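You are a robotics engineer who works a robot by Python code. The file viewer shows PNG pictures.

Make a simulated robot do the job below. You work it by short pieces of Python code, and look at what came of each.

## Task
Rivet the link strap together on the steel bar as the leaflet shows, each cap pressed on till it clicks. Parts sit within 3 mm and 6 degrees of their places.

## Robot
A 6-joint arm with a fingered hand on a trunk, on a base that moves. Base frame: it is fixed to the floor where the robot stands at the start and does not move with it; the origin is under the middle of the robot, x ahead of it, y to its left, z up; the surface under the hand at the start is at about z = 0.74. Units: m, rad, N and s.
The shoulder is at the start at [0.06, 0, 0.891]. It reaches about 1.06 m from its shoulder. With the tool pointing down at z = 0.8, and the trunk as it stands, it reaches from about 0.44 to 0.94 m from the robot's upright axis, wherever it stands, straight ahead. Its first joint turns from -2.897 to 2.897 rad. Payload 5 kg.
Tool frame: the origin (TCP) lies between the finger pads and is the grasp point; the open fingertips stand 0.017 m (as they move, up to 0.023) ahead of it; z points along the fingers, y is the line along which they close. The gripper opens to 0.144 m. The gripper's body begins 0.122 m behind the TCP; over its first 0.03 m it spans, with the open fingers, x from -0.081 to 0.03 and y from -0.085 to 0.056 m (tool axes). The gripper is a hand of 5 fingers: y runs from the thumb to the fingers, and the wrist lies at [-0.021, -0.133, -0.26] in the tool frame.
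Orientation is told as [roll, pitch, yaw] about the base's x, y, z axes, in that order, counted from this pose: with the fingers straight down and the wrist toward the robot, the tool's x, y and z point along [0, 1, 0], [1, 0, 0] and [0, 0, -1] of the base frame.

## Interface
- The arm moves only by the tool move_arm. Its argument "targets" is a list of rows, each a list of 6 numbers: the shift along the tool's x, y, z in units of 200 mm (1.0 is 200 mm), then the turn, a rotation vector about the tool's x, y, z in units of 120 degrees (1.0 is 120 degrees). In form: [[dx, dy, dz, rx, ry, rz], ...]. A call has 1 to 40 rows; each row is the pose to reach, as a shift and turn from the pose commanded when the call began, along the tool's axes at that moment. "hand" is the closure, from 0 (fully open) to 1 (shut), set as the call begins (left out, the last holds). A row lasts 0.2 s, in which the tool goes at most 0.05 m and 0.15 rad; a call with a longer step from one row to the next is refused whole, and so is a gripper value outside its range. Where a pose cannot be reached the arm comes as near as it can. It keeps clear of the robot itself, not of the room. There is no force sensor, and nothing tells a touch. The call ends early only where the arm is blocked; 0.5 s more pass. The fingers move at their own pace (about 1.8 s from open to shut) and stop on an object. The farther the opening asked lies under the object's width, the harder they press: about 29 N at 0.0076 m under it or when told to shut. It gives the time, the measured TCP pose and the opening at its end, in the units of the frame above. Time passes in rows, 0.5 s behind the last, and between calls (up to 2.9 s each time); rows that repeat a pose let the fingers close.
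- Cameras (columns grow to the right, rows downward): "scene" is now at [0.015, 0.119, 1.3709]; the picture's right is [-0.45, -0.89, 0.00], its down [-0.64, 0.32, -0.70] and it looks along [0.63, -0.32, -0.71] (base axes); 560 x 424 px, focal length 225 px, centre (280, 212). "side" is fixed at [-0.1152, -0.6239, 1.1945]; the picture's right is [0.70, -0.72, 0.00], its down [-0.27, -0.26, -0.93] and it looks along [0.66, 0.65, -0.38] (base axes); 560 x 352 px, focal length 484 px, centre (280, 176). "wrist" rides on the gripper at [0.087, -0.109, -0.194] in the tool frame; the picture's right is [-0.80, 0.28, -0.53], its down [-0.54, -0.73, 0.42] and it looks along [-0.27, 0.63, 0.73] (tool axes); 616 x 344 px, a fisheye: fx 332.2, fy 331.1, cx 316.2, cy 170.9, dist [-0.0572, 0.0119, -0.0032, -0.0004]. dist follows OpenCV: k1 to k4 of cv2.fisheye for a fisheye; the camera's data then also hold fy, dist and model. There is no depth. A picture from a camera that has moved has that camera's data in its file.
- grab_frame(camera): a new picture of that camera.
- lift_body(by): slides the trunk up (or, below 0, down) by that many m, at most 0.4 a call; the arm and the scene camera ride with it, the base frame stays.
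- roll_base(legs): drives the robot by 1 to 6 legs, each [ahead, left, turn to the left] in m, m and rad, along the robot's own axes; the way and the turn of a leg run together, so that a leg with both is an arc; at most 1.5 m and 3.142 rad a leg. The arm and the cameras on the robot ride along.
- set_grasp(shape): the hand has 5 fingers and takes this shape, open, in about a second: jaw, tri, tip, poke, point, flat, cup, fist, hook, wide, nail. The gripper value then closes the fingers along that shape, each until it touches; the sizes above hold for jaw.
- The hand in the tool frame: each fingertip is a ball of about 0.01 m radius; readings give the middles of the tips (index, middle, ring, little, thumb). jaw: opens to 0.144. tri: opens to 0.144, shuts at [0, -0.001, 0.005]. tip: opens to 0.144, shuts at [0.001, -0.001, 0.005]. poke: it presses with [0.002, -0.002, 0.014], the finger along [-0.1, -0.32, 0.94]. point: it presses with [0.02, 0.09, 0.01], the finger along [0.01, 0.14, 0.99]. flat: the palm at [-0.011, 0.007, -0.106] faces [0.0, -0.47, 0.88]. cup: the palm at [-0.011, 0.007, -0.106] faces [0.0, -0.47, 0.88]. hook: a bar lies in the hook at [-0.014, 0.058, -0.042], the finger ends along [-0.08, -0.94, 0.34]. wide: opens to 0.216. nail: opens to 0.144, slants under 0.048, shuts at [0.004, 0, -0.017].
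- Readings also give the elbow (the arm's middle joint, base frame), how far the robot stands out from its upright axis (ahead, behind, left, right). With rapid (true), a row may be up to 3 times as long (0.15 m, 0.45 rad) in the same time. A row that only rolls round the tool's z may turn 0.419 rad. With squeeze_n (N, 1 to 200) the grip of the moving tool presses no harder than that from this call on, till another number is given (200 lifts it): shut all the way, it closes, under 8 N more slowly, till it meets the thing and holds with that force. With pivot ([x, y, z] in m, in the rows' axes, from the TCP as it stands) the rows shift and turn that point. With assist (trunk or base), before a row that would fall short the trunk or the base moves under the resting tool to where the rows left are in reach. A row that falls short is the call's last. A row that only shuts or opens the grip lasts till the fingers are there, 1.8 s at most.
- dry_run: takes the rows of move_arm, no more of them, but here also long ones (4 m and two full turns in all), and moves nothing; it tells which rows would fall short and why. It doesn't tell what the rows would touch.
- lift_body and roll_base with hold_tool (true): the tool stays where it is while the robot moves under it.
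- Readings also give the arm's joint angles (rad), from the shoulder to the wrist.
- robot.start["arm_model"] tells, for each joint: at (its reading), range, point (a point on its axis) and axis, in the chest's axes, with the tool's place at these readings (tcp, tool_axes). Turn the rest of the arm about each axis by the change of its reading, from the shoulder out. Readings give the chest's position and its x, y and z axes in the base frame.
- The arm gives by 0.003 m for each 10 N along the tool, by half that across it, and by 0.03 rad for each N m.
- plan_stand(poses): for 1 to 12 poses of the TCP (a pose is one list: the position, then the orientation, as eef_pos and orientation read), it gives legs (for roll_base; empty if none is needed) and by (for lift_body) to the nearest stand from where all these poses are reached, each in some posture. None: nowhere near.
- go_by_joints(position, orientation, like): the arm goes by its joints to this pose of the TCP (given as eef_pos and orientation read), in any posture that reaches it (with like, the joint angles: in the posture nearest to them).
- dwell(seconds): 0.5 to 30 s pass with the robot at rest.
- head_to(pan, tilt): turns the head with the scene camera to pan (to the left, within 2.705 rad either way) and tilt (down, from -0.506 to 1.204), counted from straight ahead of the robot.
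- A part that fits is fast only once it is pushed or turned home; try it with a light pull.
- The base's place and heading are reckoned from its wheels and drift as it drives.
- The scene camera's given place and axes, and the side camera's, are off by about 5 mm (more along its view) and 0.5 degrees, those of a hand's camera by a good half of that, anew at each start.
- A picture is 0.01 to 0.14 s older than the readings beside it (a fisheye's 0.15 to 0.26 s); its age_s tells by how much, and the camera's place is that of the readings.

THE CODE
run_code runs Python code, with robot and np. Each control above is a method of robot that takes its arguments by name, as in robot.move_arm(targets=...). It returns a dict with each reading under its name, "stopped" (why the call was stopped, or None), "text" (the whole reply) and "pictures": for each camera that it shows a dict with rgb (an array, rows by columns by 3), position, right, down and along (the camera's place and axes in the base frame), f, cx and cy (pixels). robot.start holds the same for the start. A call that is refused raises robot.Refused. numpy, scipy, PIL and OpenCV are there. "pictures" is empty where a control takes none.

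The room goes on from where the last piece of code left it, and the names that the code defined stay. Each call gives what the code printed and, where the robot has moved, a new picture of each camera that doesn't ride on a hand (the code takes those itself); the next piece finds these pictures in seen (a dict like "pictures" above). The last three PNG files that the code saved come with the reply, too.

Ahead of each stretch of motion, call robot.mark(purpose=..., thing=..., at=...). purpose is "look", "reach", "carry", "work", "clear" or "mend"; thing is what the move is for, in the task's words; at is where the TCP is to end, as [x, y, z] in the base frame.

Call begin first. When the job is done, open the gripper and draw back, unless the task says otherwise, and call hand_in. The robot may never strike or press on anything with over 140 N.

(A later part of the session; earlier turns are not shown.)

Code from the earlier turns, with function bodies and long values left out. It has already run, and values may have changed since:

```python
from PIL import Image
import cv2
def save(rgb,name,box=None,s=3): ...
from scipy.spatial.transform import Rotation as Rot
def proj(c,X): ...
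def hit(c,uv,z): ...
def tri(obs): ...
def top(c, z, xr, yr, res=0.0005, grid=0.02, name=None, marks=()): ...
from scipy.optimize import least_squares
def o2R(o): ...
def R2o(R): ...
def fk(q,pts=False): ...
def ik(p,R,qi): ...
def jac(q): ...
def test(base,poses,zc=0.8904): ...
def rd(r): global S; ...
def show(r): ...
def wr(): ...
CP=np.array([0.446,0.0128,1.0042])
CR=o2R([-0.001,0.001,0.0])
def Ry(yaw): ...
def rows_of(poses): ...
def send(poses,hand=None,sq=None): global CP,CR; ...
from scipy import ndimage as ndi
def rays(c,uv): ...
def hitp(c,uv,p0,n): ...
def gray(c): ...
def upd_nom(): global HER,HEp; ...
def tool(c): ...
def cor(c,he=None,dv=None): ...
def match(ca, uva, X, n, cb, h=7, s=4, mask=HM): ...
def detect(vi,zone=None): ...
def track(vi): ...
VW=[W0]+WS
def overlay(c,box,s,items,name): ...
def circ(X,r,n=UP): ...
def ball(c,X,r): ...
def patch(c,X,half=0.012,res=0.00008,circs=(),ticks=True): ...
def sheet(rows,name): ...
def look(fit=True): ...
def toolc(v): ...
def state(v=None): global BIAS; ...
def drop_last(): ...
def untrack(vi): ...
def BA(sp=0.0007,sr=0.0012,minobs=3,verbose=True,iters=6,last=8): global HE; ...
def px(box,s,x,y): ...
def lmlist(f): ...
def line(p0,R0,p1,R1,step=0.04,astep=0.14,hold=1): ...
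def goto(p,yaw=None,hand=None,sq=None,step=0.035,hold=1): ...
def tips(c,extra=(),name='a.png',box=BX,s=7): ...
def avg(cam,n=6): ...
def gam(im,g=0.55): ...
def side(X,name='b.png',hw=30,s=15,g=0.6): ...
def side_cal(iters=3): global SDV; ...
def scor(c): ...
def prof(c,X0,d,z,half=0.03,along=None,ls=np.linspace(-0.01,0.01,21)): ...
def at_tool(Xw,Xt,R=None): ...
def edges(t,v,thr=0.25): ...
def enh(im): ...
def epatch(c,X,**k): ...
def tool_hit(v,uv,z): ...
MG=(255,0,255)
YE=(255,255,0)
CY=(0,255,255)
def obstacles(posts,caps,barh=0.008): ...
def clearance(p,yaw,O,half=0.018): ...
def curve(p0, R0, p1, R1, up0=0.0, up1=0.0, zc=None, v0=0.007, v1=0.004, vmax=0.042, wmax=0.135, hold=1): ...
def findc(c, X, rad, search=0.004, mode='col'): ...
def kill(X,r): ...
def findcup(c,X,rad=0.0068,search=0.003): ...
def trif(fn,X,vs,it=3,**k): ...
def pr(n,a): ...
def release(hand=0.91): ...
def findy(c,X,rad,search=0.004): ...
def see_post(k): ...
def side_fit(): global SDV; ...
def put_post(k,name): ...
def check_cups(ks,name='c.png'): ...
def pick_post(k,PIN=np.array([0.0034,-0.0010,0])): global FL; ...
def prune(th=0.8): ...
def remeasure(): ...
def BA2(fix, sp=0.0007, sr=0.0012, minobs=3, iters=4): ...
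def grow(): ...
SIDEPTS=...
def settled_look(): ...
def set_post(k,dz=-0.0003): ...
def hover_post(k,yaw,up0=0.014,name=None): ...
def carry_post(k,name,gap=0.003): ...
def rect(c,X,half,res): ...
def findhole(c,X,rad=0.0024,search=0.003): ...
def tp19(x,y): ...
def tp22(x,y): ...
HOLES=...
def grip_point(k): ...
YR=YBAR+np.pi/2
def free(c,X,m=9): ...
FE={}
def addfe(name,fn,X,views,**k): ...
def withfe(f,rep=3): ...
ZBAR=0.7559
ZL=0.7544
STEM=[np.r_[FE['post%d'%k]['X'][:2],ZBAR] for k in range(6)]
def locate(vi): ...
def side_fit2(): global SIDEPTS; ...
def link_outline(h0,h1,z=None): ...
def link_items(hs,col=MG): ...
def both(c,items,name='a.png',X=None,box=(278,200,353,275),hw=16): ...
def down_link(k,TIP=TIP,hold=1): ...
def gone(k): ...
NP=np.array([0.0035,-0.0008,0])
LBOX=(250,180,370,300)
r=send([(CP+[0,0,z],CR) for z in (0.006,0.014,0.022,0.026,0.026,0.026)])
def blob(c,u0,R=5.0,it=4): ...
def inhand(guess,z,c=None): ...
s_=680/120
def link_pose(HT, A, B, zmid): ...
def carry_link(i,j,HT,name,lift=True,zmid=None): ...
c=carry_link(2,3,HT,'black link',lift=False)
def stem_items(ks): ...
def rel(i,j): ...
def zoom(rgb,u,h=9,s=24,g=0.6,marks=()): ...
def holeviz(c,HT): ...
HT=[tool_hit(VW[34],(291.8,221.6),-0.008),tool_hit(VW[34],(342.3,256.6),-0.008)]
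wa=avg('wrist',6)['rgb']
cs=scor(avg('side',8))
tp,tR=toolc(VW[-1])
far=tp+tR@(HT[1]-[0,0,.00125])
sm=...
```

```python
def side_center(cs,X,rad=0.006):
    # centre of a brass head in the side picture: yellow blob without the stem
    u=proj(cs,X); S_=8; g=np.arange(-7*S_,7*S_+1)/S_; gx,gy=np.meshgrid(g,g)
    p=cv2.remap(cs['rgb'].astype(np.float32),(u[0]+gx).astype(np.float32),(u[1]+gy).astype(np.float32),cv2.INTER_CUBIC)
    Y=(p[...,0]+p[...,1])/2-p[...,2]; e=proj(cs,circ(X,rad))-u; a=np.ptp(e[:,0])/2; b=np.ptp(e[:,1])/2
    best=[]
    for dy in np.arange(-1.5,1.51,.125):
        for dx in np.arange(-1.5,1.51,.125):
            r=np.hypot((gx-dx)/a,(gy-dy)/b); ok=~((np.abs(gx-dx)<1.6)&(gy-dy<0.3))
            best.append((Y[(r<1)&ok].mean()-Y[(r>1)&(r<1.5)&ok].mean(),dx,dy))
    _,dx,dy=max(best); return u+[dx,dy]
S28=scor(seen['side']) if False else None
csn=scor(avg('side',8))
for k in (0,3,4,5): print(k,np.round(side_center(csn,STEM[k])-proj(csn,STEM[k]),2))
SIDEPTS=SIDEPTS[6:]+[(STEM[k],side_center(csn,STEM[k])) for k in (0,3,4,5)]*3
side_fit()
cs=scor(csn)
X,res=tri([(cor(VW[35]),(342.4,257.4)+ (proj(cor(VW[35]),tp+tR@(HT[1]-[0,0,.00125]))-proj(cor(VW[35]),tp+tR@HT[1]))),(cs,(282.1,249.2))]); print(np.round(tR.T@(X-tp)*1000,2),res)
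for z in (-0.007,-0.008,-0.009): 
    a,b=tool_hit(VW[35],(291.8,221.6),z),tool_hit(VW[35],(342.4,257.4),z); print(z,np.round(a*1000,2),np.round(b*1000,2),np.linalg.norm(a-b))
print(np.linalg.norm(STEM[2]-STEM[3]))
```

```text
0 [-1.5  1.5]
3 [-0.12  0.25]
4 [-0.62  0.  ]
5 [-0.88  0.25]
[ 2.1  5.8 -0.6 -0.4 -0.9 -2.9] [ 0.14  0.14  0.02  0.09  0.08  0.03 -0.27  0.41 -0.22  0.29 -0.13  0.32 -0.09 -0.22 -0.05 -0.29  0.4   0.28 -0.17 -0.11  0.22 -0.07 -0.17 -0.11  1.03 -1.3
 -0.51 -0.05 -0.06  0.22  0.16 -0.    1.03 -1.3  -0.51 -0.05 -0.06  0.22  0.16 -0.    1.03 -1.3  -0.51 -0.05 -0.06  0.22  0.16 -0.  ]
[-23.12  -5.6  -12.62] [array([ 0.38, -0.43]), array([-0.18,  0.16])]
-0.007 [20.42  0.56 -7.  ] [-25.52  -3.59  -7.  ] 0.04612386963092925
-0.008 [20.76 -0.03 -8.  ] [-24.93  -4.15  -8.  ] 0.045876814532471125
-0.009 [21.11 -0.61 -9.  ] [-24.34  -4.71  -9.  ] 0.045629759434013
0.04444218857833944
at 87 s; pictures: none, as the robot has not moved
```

```python
SIDEPTS=[(q,u) for q,u in SIDEPTS if np.linalg.norm(q-STEM[0])>1e-6]
side_fit(); cs=scor(csn)
def solve_link(c,ua,ub,us=None,zp=-0.008,off=(0,0),L=0.0451):
    tp,tR=toolc(c); cc=cor(c)
    def f(x):
        A=tp+tR@x[:3]; B=tp+tR@x[3:]; w=(0.0035-x[3])/(x[0]-x[3])
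        r=[(proj(cc,A)-ua)/0.3,(proj(cc,B)-ub)/0.4,[(np.linalg.norm(A-B)-L)/0.0003,(w*x[2]+(1-w)*x[5]-zp)/0.0007,(x[2]-x[5])/0.002]]
        if us is not None: r.append((proj(cs,B+[0,0,0.00125])+off-us)/0.35)
        return np.concatenate(r)
    rr=least_squares(f,np.r_[tool_hit(c,ua,zp),tool_hit(c,ub,zp)],x_scale=1e-3); print('link in tool',np.round(rr.x*1000,2),'res',np.round(rr.fun,1))
    return [rr.x[:3],rr.x[3:]]
off=side_center(cs,STEM[3])-proj(cs,STEM[3]); off2=side_center(cs,STEM[4])-proj(cs,STEM[4]); print(off,off2)
HT=solve_link(VW[35],(291.8,221.6),(342.4,257.4),(282.2,249.3),off=(off+off2)/2); rel(2,3)
```

```text
[ 1.4  5.5  1.7 -2.8 -0.4 -2.2] [ 0.31 -0.05  0.11 -0.01  0.12 -0.03 -0.1   0.22 -0.03  0.09  0.02  0.16  0.04 -0.36 -0.07 -0.28  0.35  0.31 -0.27 -0.05  0.1   0.02 -0.34  0.01 -0.4  -0.14
  0.01  0.16  0.17 -0.03 -0.4  -0.14  0.01  0.16  0.17 -0.03 -0.4  -0.14  0.01  0.16  0.17 -0.03]
[-0.5  -1.25] [-1.  -1.5]
link in tool [ 20.58   0.22  -7.58 -24.32  -4.63  -8.88] res [ 0.2  0.1 -0.2 -0.2  0.3 -0.1  0.6 -0.1  0.1]
hole-stem 3 [ 1.31  2.   12.16]
hole-stem 4 [-2.69  2.33 13.29]
at 87 s; pictures: none, as the robot has not moved
```

```python
cs=scor(avg('side',8))
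off=side_center(cs,STEM[3])-proj(cs,STEM[3]); off2=side_center(cs,STEM[4])-proj(cs,STEM[4]); print(off,off2)
HT=solve_link(VW[35],(291.8,221.6),(342.4,257.4),(282.2,249.3),off=(off+off2)/2); rel(2,3)
def align(i,j,zmid):
    # small correction: turn about the upright and shift, so that the holes stand over the stems
    tp,tR=toolc(VW[-1]); A,B=[tp+tR@h for h in HT]
    da=np.arctan2(*(STEM[i]-STEM[j])[[1,0]])-np.arctan2(*(A-B)[[1,0]]); Rz=Rot.from_euler('z',da).as_matrix()
    m=(A+B)/2; m2=np.r_[((STEM[i]+STEM[j])/2)[:2],zmid]; tp2=m2+Rz@(tp-m)
    print('turn deg',round(np.degrees(da),2),'shift',np.round((tp2-tp)*1000,2)); return CP+(tp2-tp),Rz@CR
p,R=align(2,3,ZBAR+0.008+0.00125+0.0010)
send([(CP+(p-CP)*[.7,.7,.3],CR@Rot.from_rotvec(0.7*Rot.from_matrix(CR.T@R).as_rotvec()).as_matrix()),(p,R),(p,R)])
c=settled_look(); tp,tR=state(); rel(2,3)
def holesheet(i,j,name='a.png'):
    c=VW[-1]; wa=avg('wrist',6)['rgb']; cs=scor(avg('side',8)); tp,tR=toolc(c); cc=cor(c); W=[tp+tR@h for h in HT]; far=W[-1]+[0,0,.00125]
    sm=[(proj(cs,circ(far,0.0024)),MG),(proj(cs,circ(STEM[j],0.006)),YE),(proj(cs,circ(STEM[j]+[0,0,.008],0.0017)),CY)]
    wm=holeviz(c,HT)+[(proj(cc,circ(STEM[k]+[0,0,.008],0.0017)),CY) for k in (i,j)]
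    sheet([[zoom(wa,proj(cc,W[0]),marks=wm),zoom(wa,proj(cc,W[-1]),marks=wm),zoom(cs['rgb'],proj(cs,far)+[0,2],marks=sm)]],name)
holesheet(2,3)
```

```text
[0.375 0.125] [ 0.    -0.125]
link in tool [ 20.59   0.21  -7.6  -24.3   -4.68  -8.91] res [ 0.1  0.1 -0.3 -0.1  0.2 -0.1  0.7  0.  -0. ]
hole-stem 3 [ 1.3   2.02 12.18]
hole-stem 4 [-2.74  2.37 13.32]
turn deg 5.11 shift [ 0.58 -1.97 -2.5 ]
t 88.2 cmd [ 0.4118 -0.1062  0.7585] meas-cmd mm [0.5 0.4 1.1] ori [-0.001, -0.002, -0.114] cmd [ 0.    0.   -0.11] w 0.0078  
view 36 n 255 + 9 dv [-0.76  0.52 -0.87 -0.08 -0.15 -4.74] med px 0.05 0.08
tool [ 411.34 -105.45  757.99] bias [-0.43  0.8  -0.46] rot err mrad [-1.5 -1.4 -8.6]
hole-stem 3 [-0.44 -0.37  9.67]
hole-stem 4 [-0.95 -0.98 11.03]
at 88 s; pictures: scene, side, a.png
```

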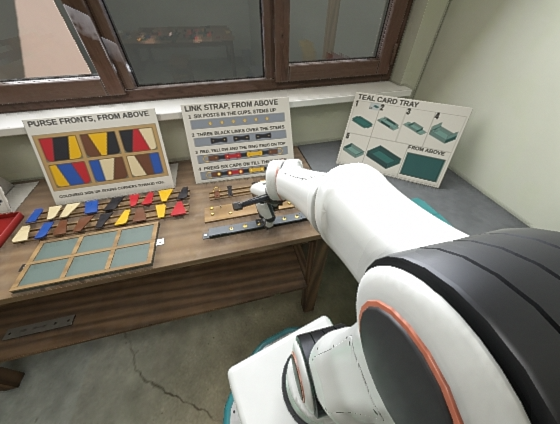

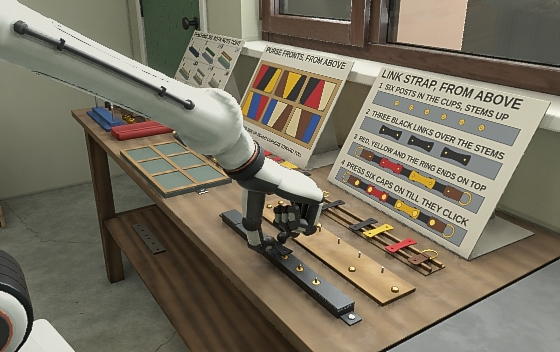

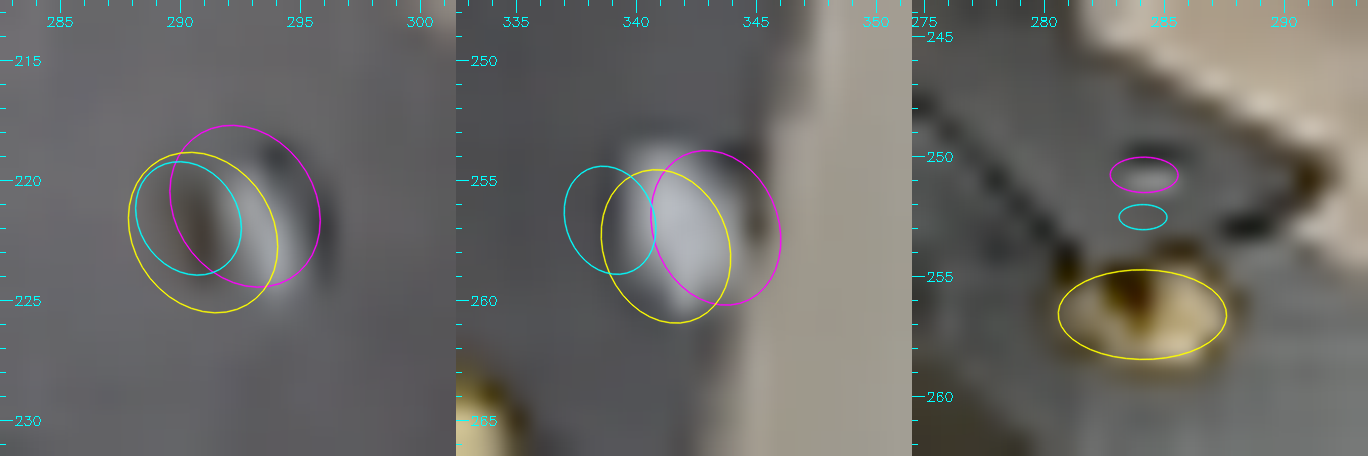

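```python
HT=solve_link(VW[-1],(291.9,221.6),(342.1,257.0),(284.5,250.3),off=(0.2,0)); rel(2,3)
def thread(i,j,ztool,turn=1.0):
    tp,tR=toolc(VW[-1]); A,B=[tp+tR@h for h in HT]
    p,R=align(i,j,((A+B)/2)[2]); R=CR@Rot.from_rotvec(turn*Rot.from_matrix(CR.T@R).as_rotvec()).as_matrix()
    dz=ztool-tp[2]
    send([(p+[0,0,dz*s],R) for s in (0.05,0.3,0.6,0.9,1.0,1.0)])
thread(2,3,0.7517,0.5)
c=settled_look(); tp,tR=state(); rel(2,3)
both(c,link_items([tp+tR@(h-[0,0,0.00125]) for h in HT])+stem_items((2,3)),box=LBOX,hw=25)
```

```text
link in tool [ 20.73   0.04  -7.97 -24.06  -4.46  -9.03] res [-0.2 -0.1  0.3 -0.2 -0.2 -0.5  0.5 -0.3  0.9]
hole-stem 3 [-0.59 -0.21 10.04]
hole-stem 4 [-0.7  -0.77 11.15]
turn deg -0.03 shift [0.64 0.49 0.  ]
t 89.5 cmd [ 0.4124 -0.1058  0.7522] meas-cmd mm [-0.3  0.2 -0.1] ori [0.001, -0.004, -0.116] cmd [ 0.     0.    -0.111] w 0.0073  
view 37 n 255 + 9 dv [-0.3   0.75  0.94 -0.27 -0.12  0.54] med px 0.06 0.1
tool [ 411.83 -105.56  752.3 ] bias [-0.58  0.19  0.14] rot err mrad [-0.6 -2.1 -4.4]
hole-stem 3 [-0.19 -0.32  4.36]
hole-stem 4 [-0.12 -0.92  5.43]
at 90 s; pictures: scene, side, a.png
```

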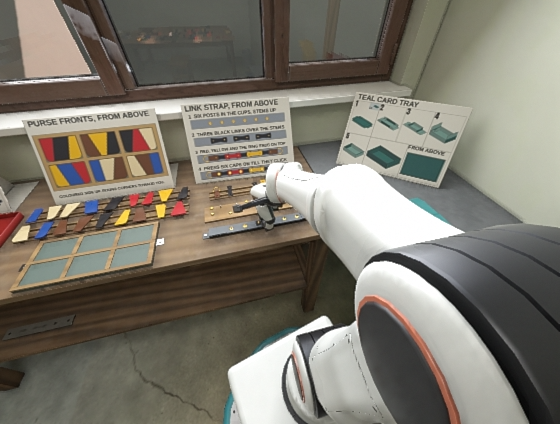

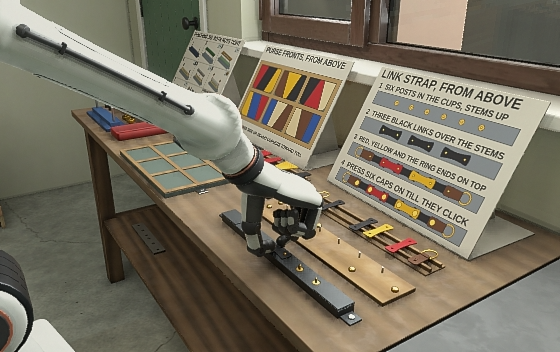

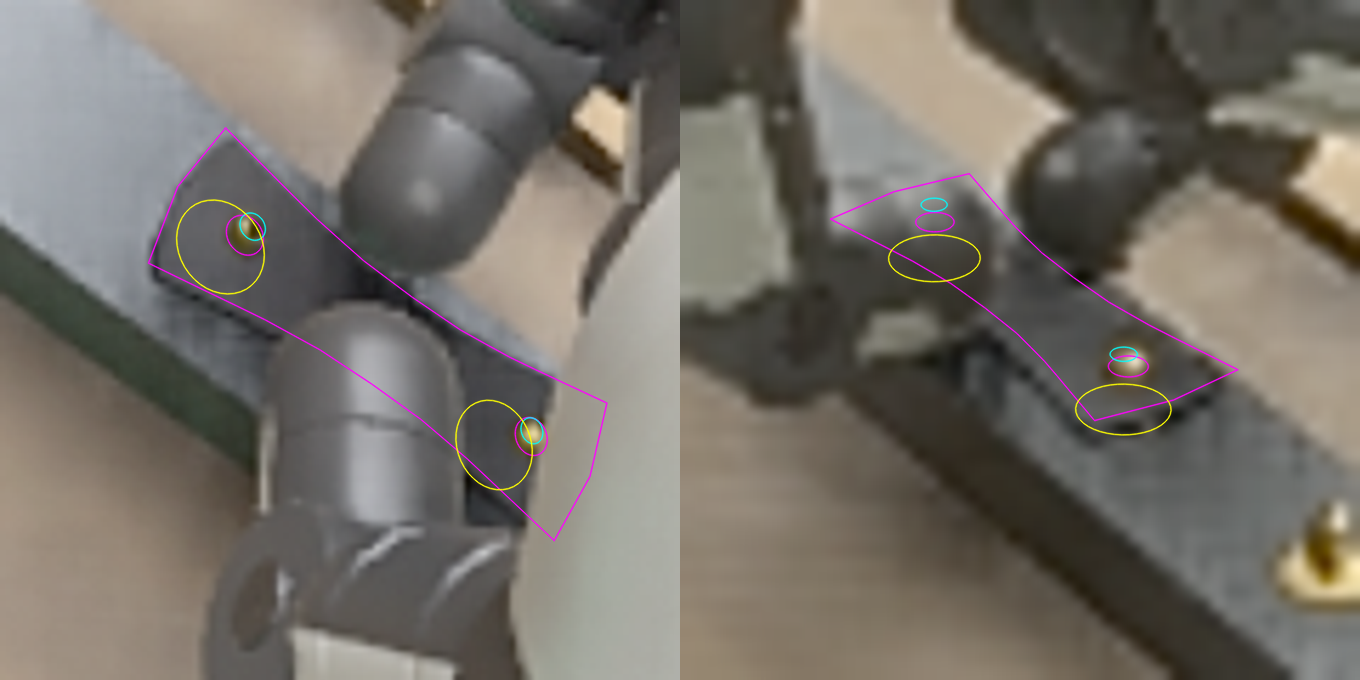

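```python
def let_go(name,dz=-0.0009,hand=0.90):
    robot.mark(purpose='clear',thing=name,at=[float(CP[0]),float(CP[1]),0.775])
    p=CP+[0,0,dz]; send([(p,CR)]*2,hand=hand)
def hover_link(k,name,yaw=None,NP_=None,hand=None):
    g=grip_point(k); R=Ry(YR if yaw is None else yaw); NP_=NP if NP_ is None else NP_
    robot.mark(purpose='reach',thing=name,at=[float(g[0]),float(g[1]),0.745])
    tgt=np.r_[g[:2],0.767]-R@NP_
    send(curve(CP,CR,tgt,R,up0=0.016,up1=0.006,zc=0.795,v0=0.005,hold=2),hand=hand)
    c=settled_look(); state(); save(c['rgb'],'c.png',None,2); return c
let_go('black link')
for k in (2,3): FE['post%d'%k]['gone']=True; kill(STEM[k],0.02)
c=hover_link('b1','black link'); cc=cor(c)
print('near hole vs map',np.round((findhole(cc,HOLES['b1'][0])-HOLES['b1'][0])*1000,2))
side((STEM[2]+STEM[3])/2,'b.png',35,13);
```

```text
t 91.0 cmd [ 0.4124 -0.1058  0.7513] meas-cmd mm [-0.4  0.2  0.8] ori [0.001, -0.004, -0.116] cmd [ 0.     0.    -0.111] w 0.0146  
t 94.6 cmd [ 0.6308 -0.0531  0.767 ] meas-cmd mm [ 1.   0.6 -1. ] ori [0.002, 0.001, 1.34] cmd [0.    0.    1.343] w 0.0147  
view 38 n 62 + 8 dv [-0.36  1.21 -0.73 -1.41  0.03  1.3 ] med px 0.65 0.2
tool [630.89 -52.93 765.57] bias [ 0.05  0.18 -1.43] rot err mrad [-2.3  0.7 -2.1]
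near hole vs map [0.2 0.  0. ]
at 95 s; pictures: scene, side, c.png, b.png
```

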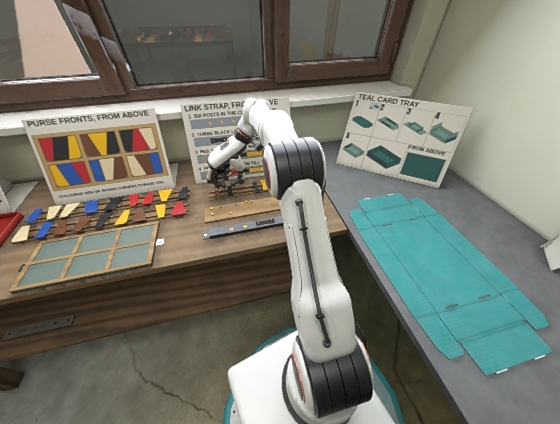

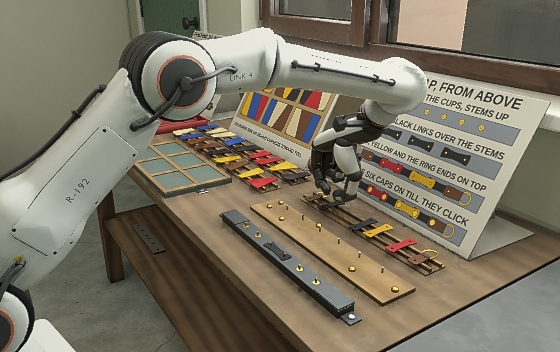

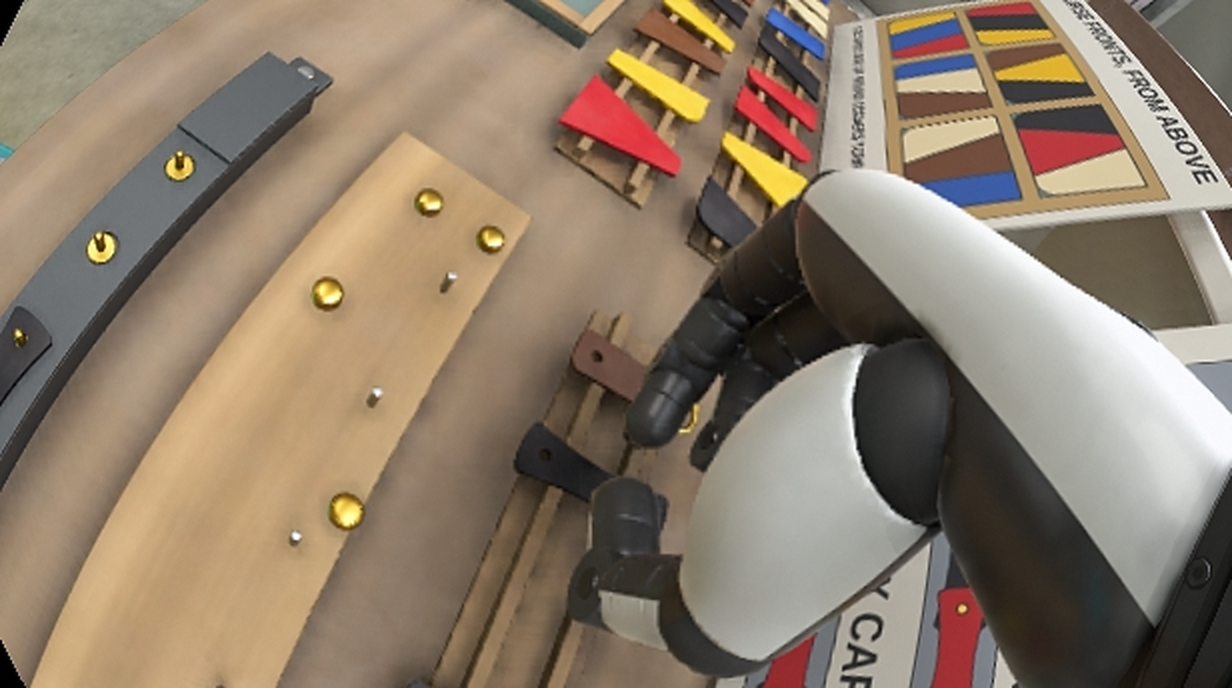

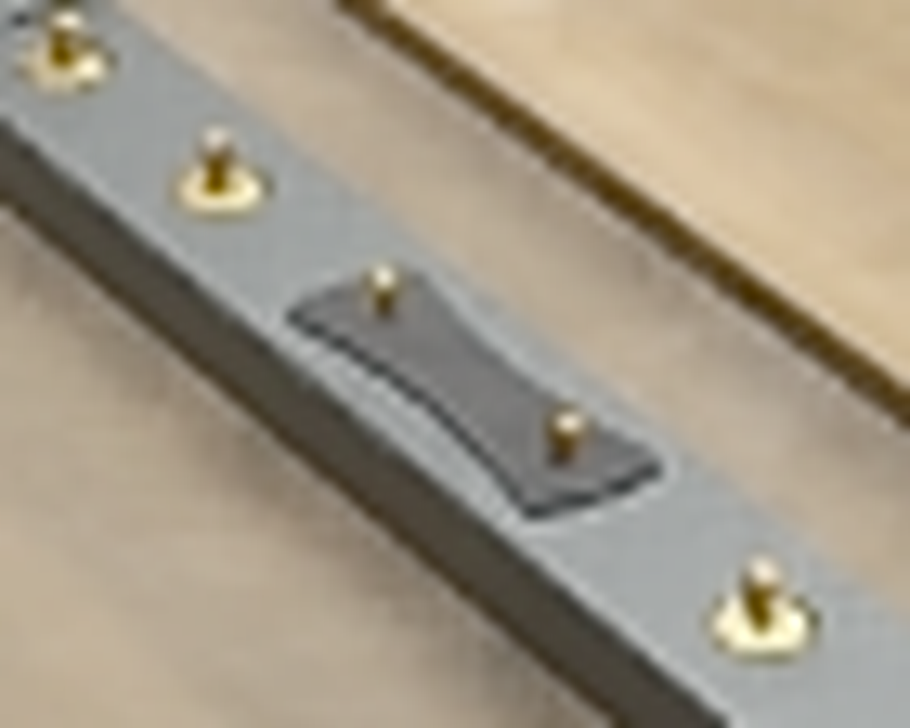

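```python
def grab_link(k,NP_=None):
    global HT
    down_link(k,NP if NP_ is None else NP_,hold=0)
    r=send([(CP,CR)],hand=1.0,sq=5); print(r['fingertips'][0],r['fingertips'][4])
    gone(k)
    c=look(); tp,tR=state(); HT=sorted([tR.T@(h-[0,0,0.00125]-tp) for h in HOLES[k]],key=lambda h:-h[0]); print('holes in tool',[np.round(h*1000,2) for h in HT])
    both(c,link_items(HOLES[k]),box=LBOX,hw=25,name='b.png')
    wa=avg('wrist',6)['rgb']; cc=cor(c)
    sheet([[zoom(wa,proj(cc,tp+tR@h),marks=holeviz(c,HT),g=0.5) for h in HT]],'a.png')
grab_link('b1')
```

```text
tool [630.89 -52.93 765.57] bias [ 0.05  0.18 -1.43] rot err mrad [-2.3  0.7 -2.1]
t 95.7 cmd [ 0.6308 -0.0533  0.746 ] meas-cmd mm [2.1 0.7 0.6] ori [0.002, 0.001, 1.34] cmd [0.    0.    1.343] w 0.0147  
t 96.8 cmd [ 0.6308 -0.0533  0.746 ] meas-cmd mm [1.6 0.3 0.4] ori [0.002, 0.001, 1.34] cmd [0.    0.    1.343] w 0.0075  
[0.0053, 0.0138, -0.0145] [0.003, -0.0167, -0.0184]
view 39 n 59 + 6 dv [-0.66  0.5   0.27  0.62 -0.35  0.11] med px 0.74 0.23
tool [629.79 -52.54 746.05] bias [-1.    0.76  0.02] rot err mrad [-2.3  1.  -3.9]
holes in tool [array([25.01, -1.38, -7.09]), array([-20.26,  -0.91,  -7.11])]
at 97 s; pictures: scene, side, b.png, a.png
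```

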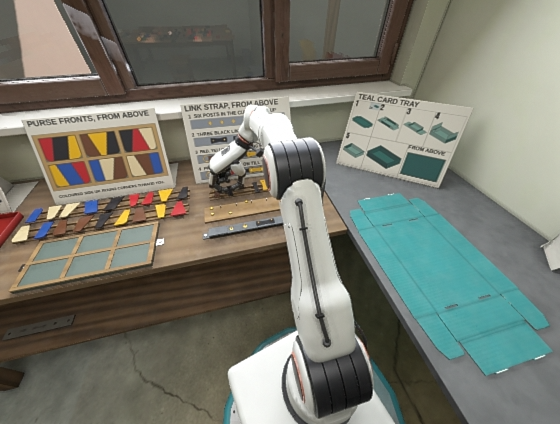

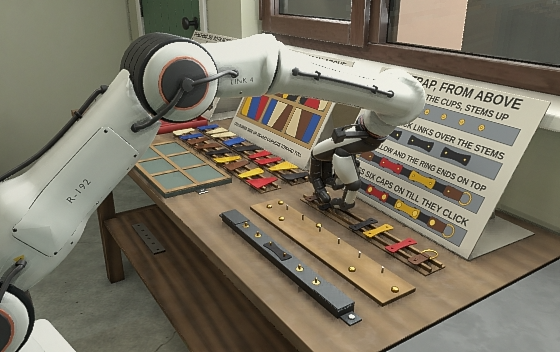

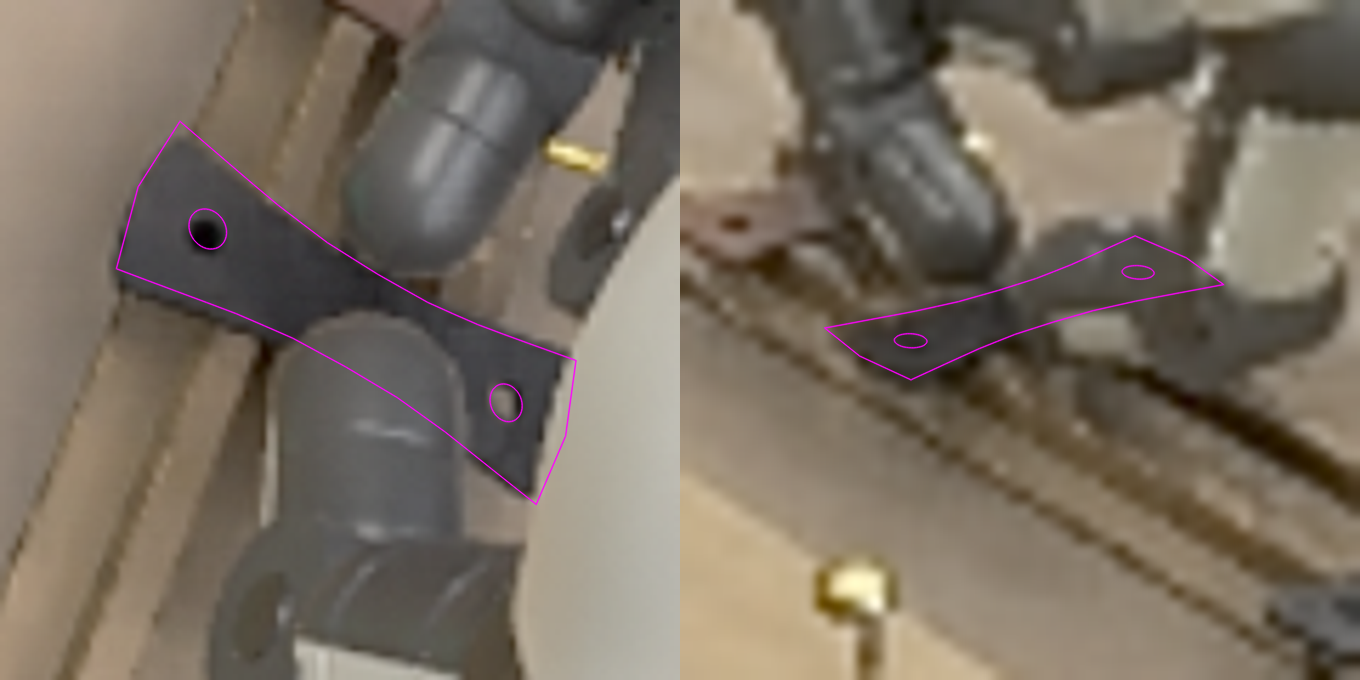

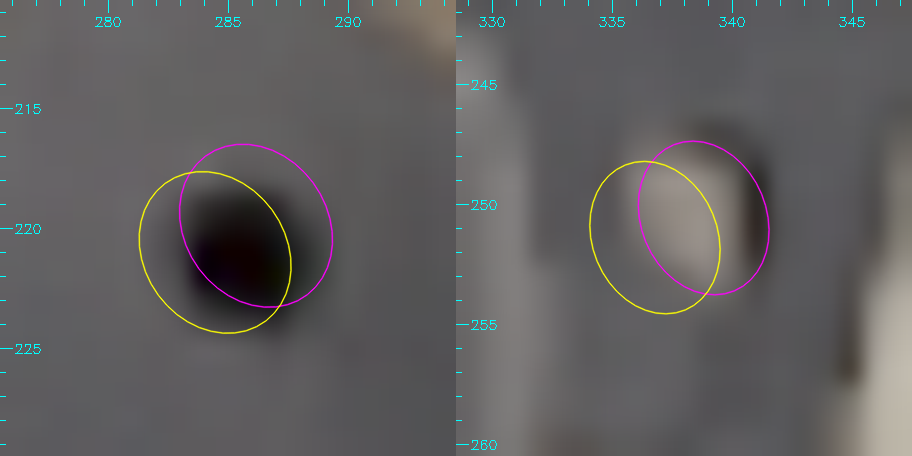

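```python
HT=solve_link(VW[-1],(284.9,221.6),(338.0,250.8),zp=-0.0072)
def carry_link(i,j,HT,name,gap=0.0022):
    zmid=ZBAR+0.008+gap+0.00125
    p,yaw=link_pose(HT,STEM[i],STEM[j],zmid); print('yaw',np.degrees(yaw))
    robot.mark(purpose='carry',thing=name,at=[float(p[0]),float(p[1]),float(p[2]-0.009)])
    pre=[(CP+[0,0,z],CR) for z in (0.006,0.014)]
    send(pre+curve(pre[-1][0],CR,p-[-0.0003,0.0005,-0.0004],Ry(yaw),up0=0.006,up1=0.008,zc=0.795,v0=0.010,hold=2))
    c=settled_look(); tp,tR=state(); rel(i,j)
    both(c,link_items([tp+tR@(h-[0,0,0.00125]) for h in HT])+stem_items((i,j)),box=LBOX,hw=25,name='b.png'); holesheet(i,j)
carry_link(0,1,HT,'black link')
```

```text
link in tool [ 24.95  -2.29  -7.03 -20.15  -0.89  -7.44] res [ 0.   0.  -0.1 -0.   0.1 -0.   0.2]
yaw -14.759168952399254
t 101.4 cmd [ 0.4309 -0.0218  0.7605] meas-cmd mm [ 0.2 -1.2 -0.1] ori [0.004, 0.004, -0.259] cmd [ 0.     0.    -0.258] w 0.0074  
view 40 n 300 + 4 dv [-0.68  1.54 -0.36 -0.97 -1.57  0.18] med px 0.05 0.13
tool [430.41 -21.42 760.97] bias [-0.52  0.37  0.45] rot err mrad [ 1.7  4.3 -2.6]
hole-stem 1 [-0.13 -0.21 12.12]
hole-stem 2 [-0.22 -0.08 12.5 ]
at 101 s; pictures: scene, side, b.png, a.png
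```

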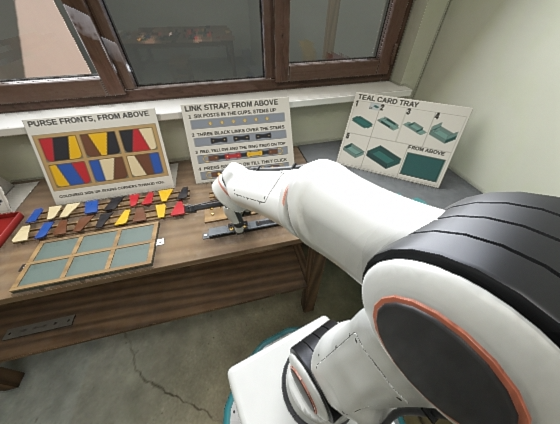

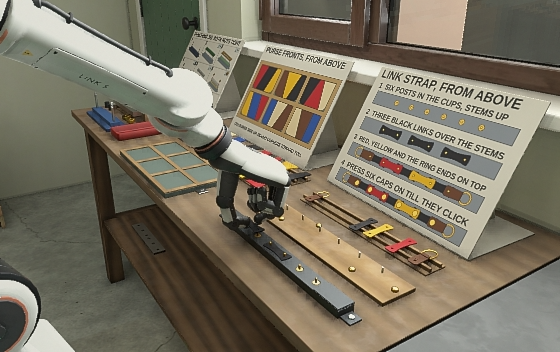

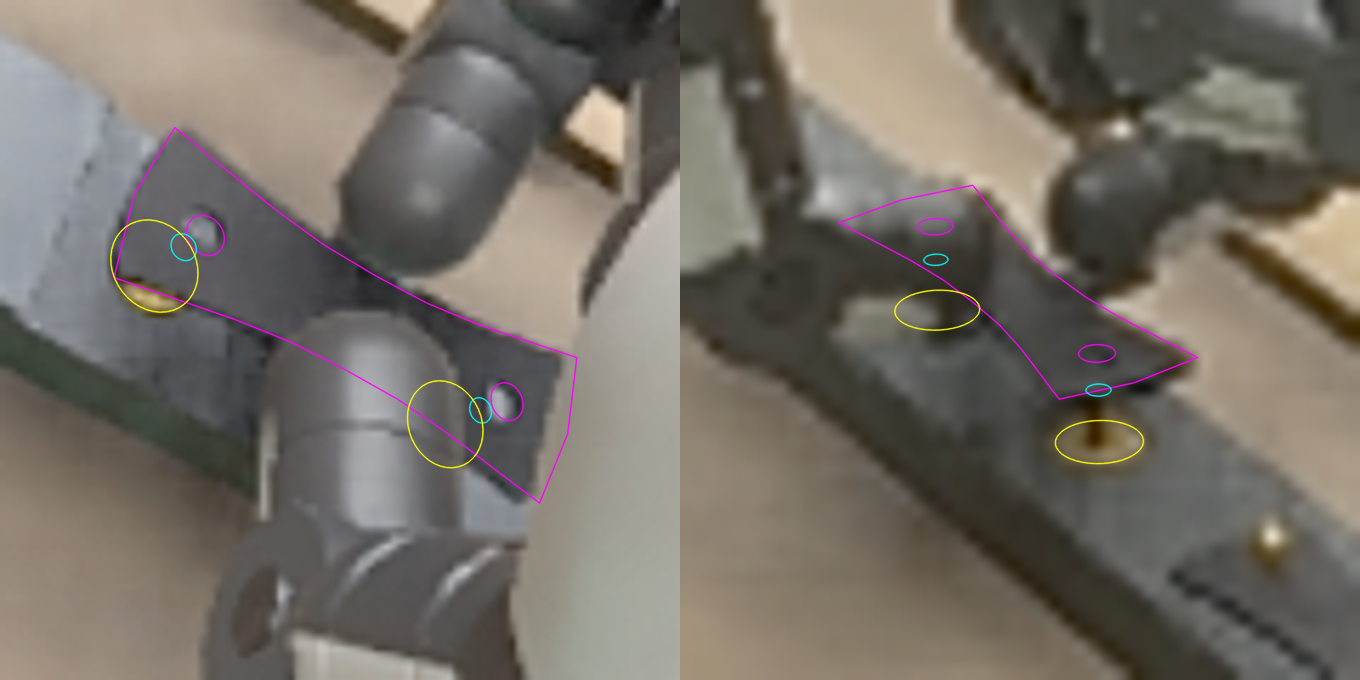

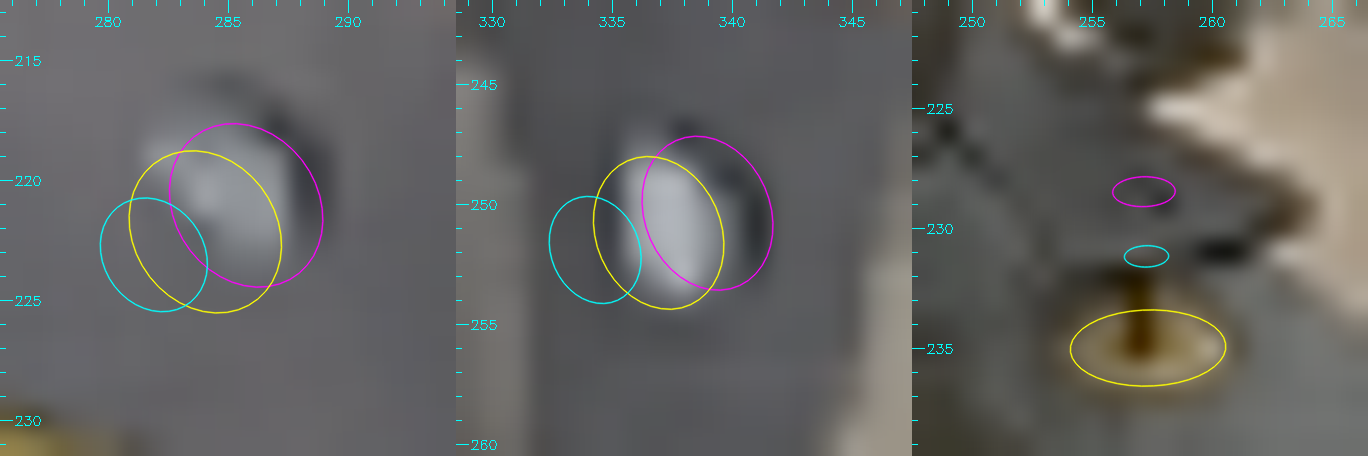

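```python
HT=solve_link(VW[-1],(284.8,220.4),(337.6,250.6),(257.5,228.8),zp=-0.0072); rel(0,1)
thread(0,1,0.7514,1.0)
c=settled_look(); tp,tR=state(); rel(0,1)
both(c,stem_items((0,1))[:2],box=LBOX,hw=25)
```

```text
link in tool [ 25.18  -1.33  -6.71 -20.04  -0.54  -6.88] res [ 0.3  0.1 -0.2 -0.3  0.4  0.6  0.1 -0.6 -0.3]
hole-stem 1 [ 0.85 -0.23 11.8 ]
hole-stem 2 [ 0.14 -0.06 11.94]
turn deg 0.92 shift [-0.45  0.15  0.  ]
t 103.0 cmd [ 0.4305 -0.0216  0.7509] meas-cmd mm [2.4 0.6 1.4] ori [-0.002, -0.006, -0.241] cmd [ 0.     0.    -0.242] w 0.0074  
view 41 n 292 + 3 dv [ 0.29 -0.12 -1.64 -0.95  0.2  -0.88] med px 0.05 0.07
tool [431.3  -21.23 750.87] bias [ 0.82  0.4  -0.07] rot err mrad [-2.6 -2.8 -1.1]
hole-stem 1 [1.25 0.07 1.63]
hole-stem 2 [1.32 0.05 1.89]
at 103 s; pictures: scene, side, a.png
```

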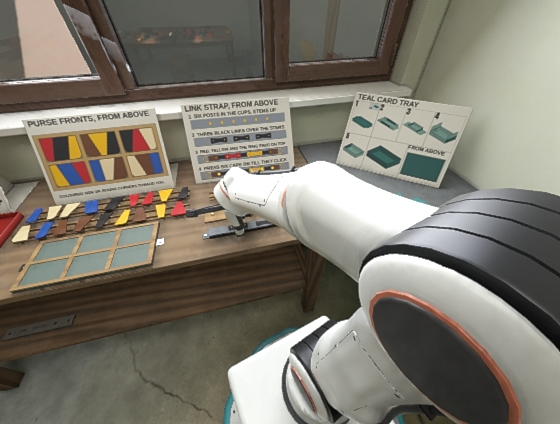

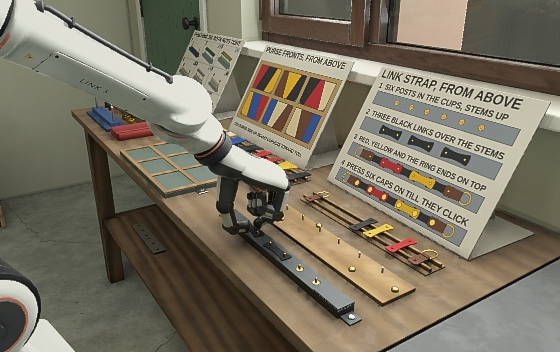

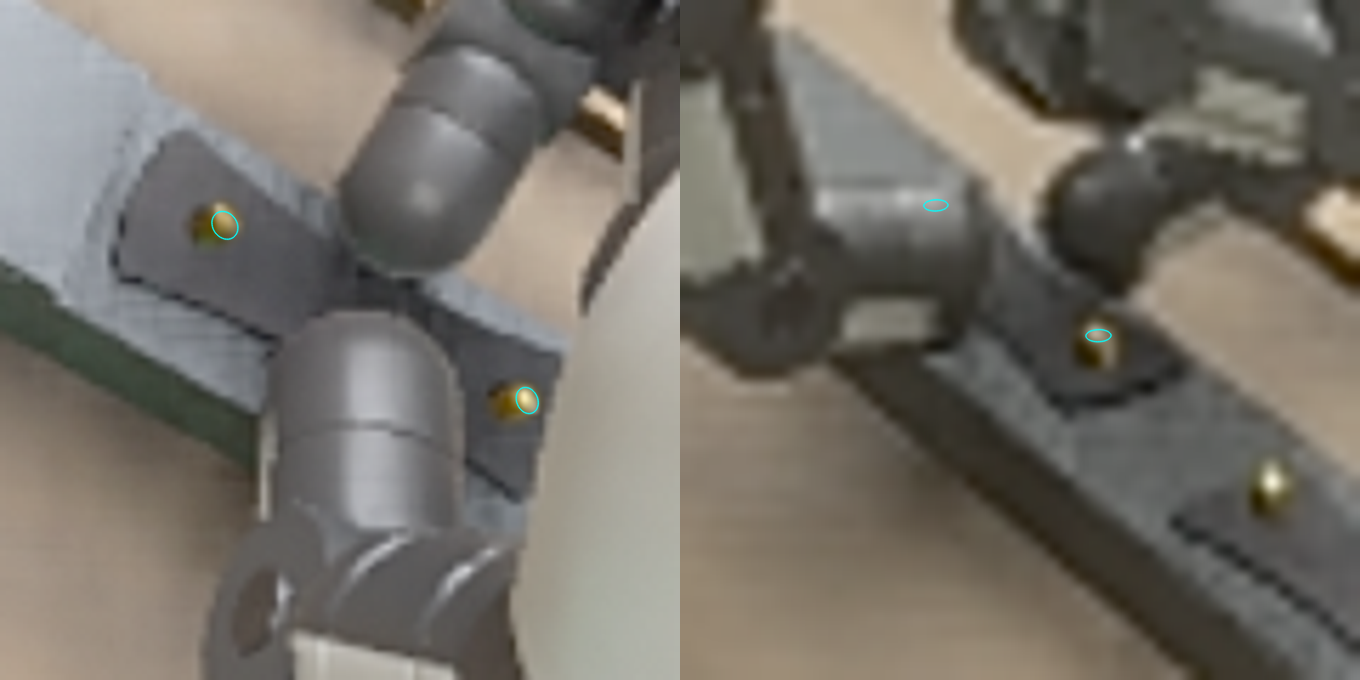

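```python
for v in (31,32,33,34):
    cc=cor(VW[v]); print(v,[np.round(findhole(cc,h+[-0.001,-0.002,0],search=0.0035)*1000,2) for h in HOLES['b3'][:1]])
cs=scor(avg('side',8))
a=top(cs,ZL,(0.56,0.65),(-0.22,-0.12),0.0002,grid=0.01,marks=HOLES['b3']+HOLES['ye']); b=top(cor(VW[32]),ZL,(0.56,0.65),(-0.22,-0.12),0.0002,grid=0.01,marks=HOLES['b3']+HOLES['ye'])
sheet([[a,b]],'a.png')
print([np.round((findhole(cs,h,search=0.004)-h)*1000,2) for h in HOLES['b3']+HOLES['ye']])
```

```text
31 [array([ 581.32, -148.97,  754.4 ])]
32 [array([ 580.72, -149.07,  754.4 ])]
33 [array([ 580.62, -148.87,  754.4 ])]
34 [array([ 580.22, -149.07,  754.4 ])]
[array([-1.3, -2.3,  0. ]), array([-0.7, -0.3,  0. ]), array([-0.2, -1.9,  0. ]), array([-1.5, -1.6,  0. ])]
at 103 s; pictures: a.png
```

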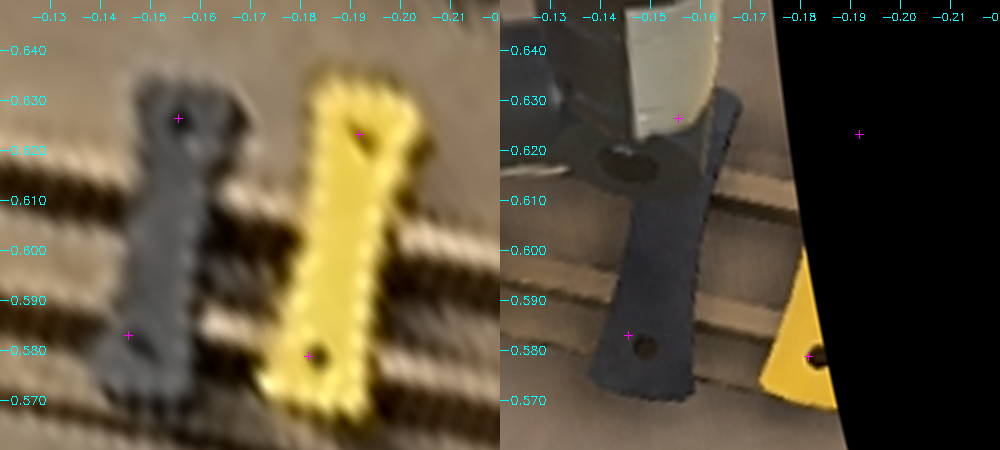

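```python
cc=cor(VW[31]); old=[h.copy() for h in HOLES['ye']]
print([np.round((findhole(cc,h+[0,-0.0015,0])-h)*1000,2) for h in old], [np.round((findhole(cor(VW[28]),h)-h)*1000,2) for h in old])
HOLES['ye']=[findhole(cc,h+[0,-0.0015,0]) for h in old]; gone('ye')
HOLES['b3']=[np.array([0.5807,-0.1490,ZL]),np.array([0.6252,-0.1567,ZL])]
let_go('black link',dz=0.0,hand=0.92)
for k in (0,1): FE['post%d'%k]['gone']=True; kill(STEM[k],0.02)
c=hover_link('b3','black link',yaw=np.radians(-100.5)); grow(); cc=cor(c); state()
sheet([[patch(cc,np.r_[(HOLES['b3'][0]+HOLES['b3'][1])[:2]/2+[0,-0.012],ZL],0.05,0.00012)]],'a.png')
print('b3 far hole',np.round((findhole(cc,HOLES['b3'][1])-HOLES['b3'][1])*1000,2),'ye far',np.round((findhole(cc,HOLES['ye'][1])-HOLES['ye'][1])*1000,2))
side((STEM[1]+STEM[2])/2,'b.png',40,12);
```

```text
[array([-0.3, -2. ,  0. ]), array([-0.6, -0.9,  0. ])] [array([ 0.1, -0.6,  0. ]), array([-0.2, -0.4,  0. ])]
t 104.3 cmd [ 0.4305 -0.0216  0.7509] meas-cmd mm [2.4 0.5 1.4] ori [-0.002, -0.006, -0.241] cmd [ 0.     0.    -0.242] w 0.0108  
t 108.5 cmd [ 0.6005 -0.1532  0.767 ] meas-cmd mm [1.7 0.7 1. ] ori [0.003, 0.0, -1.752] cmd [ 0.     0.    -1.754] w 0.0108  
view 42 n 169 + 0 dv [ 0.79 -0.34 -0.42  2.46  3.63 -1.29] med px 0.25 
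tool [ 601.24 -153.19  766.78] bias [ 0.72  0.01 -0.22] rot err mrad [ 2.2  0.2 -1. ]
fit 42 (222, 0.07) [ 0.73 -0.4  -0.57  2.3   3.17 -1.01]
tool [ 601.29 -153.3   766.6 ] bias [ 0.78 -0.1  -0.4 ] rot err mrad [ 2.  -0.2 -0.7]
b3 far hole [-0.5  0.3  0. ] ye far [0.3 0.4 0. ]
at 108 s; pictures: scene, side, c.png, a.png, b.png
```

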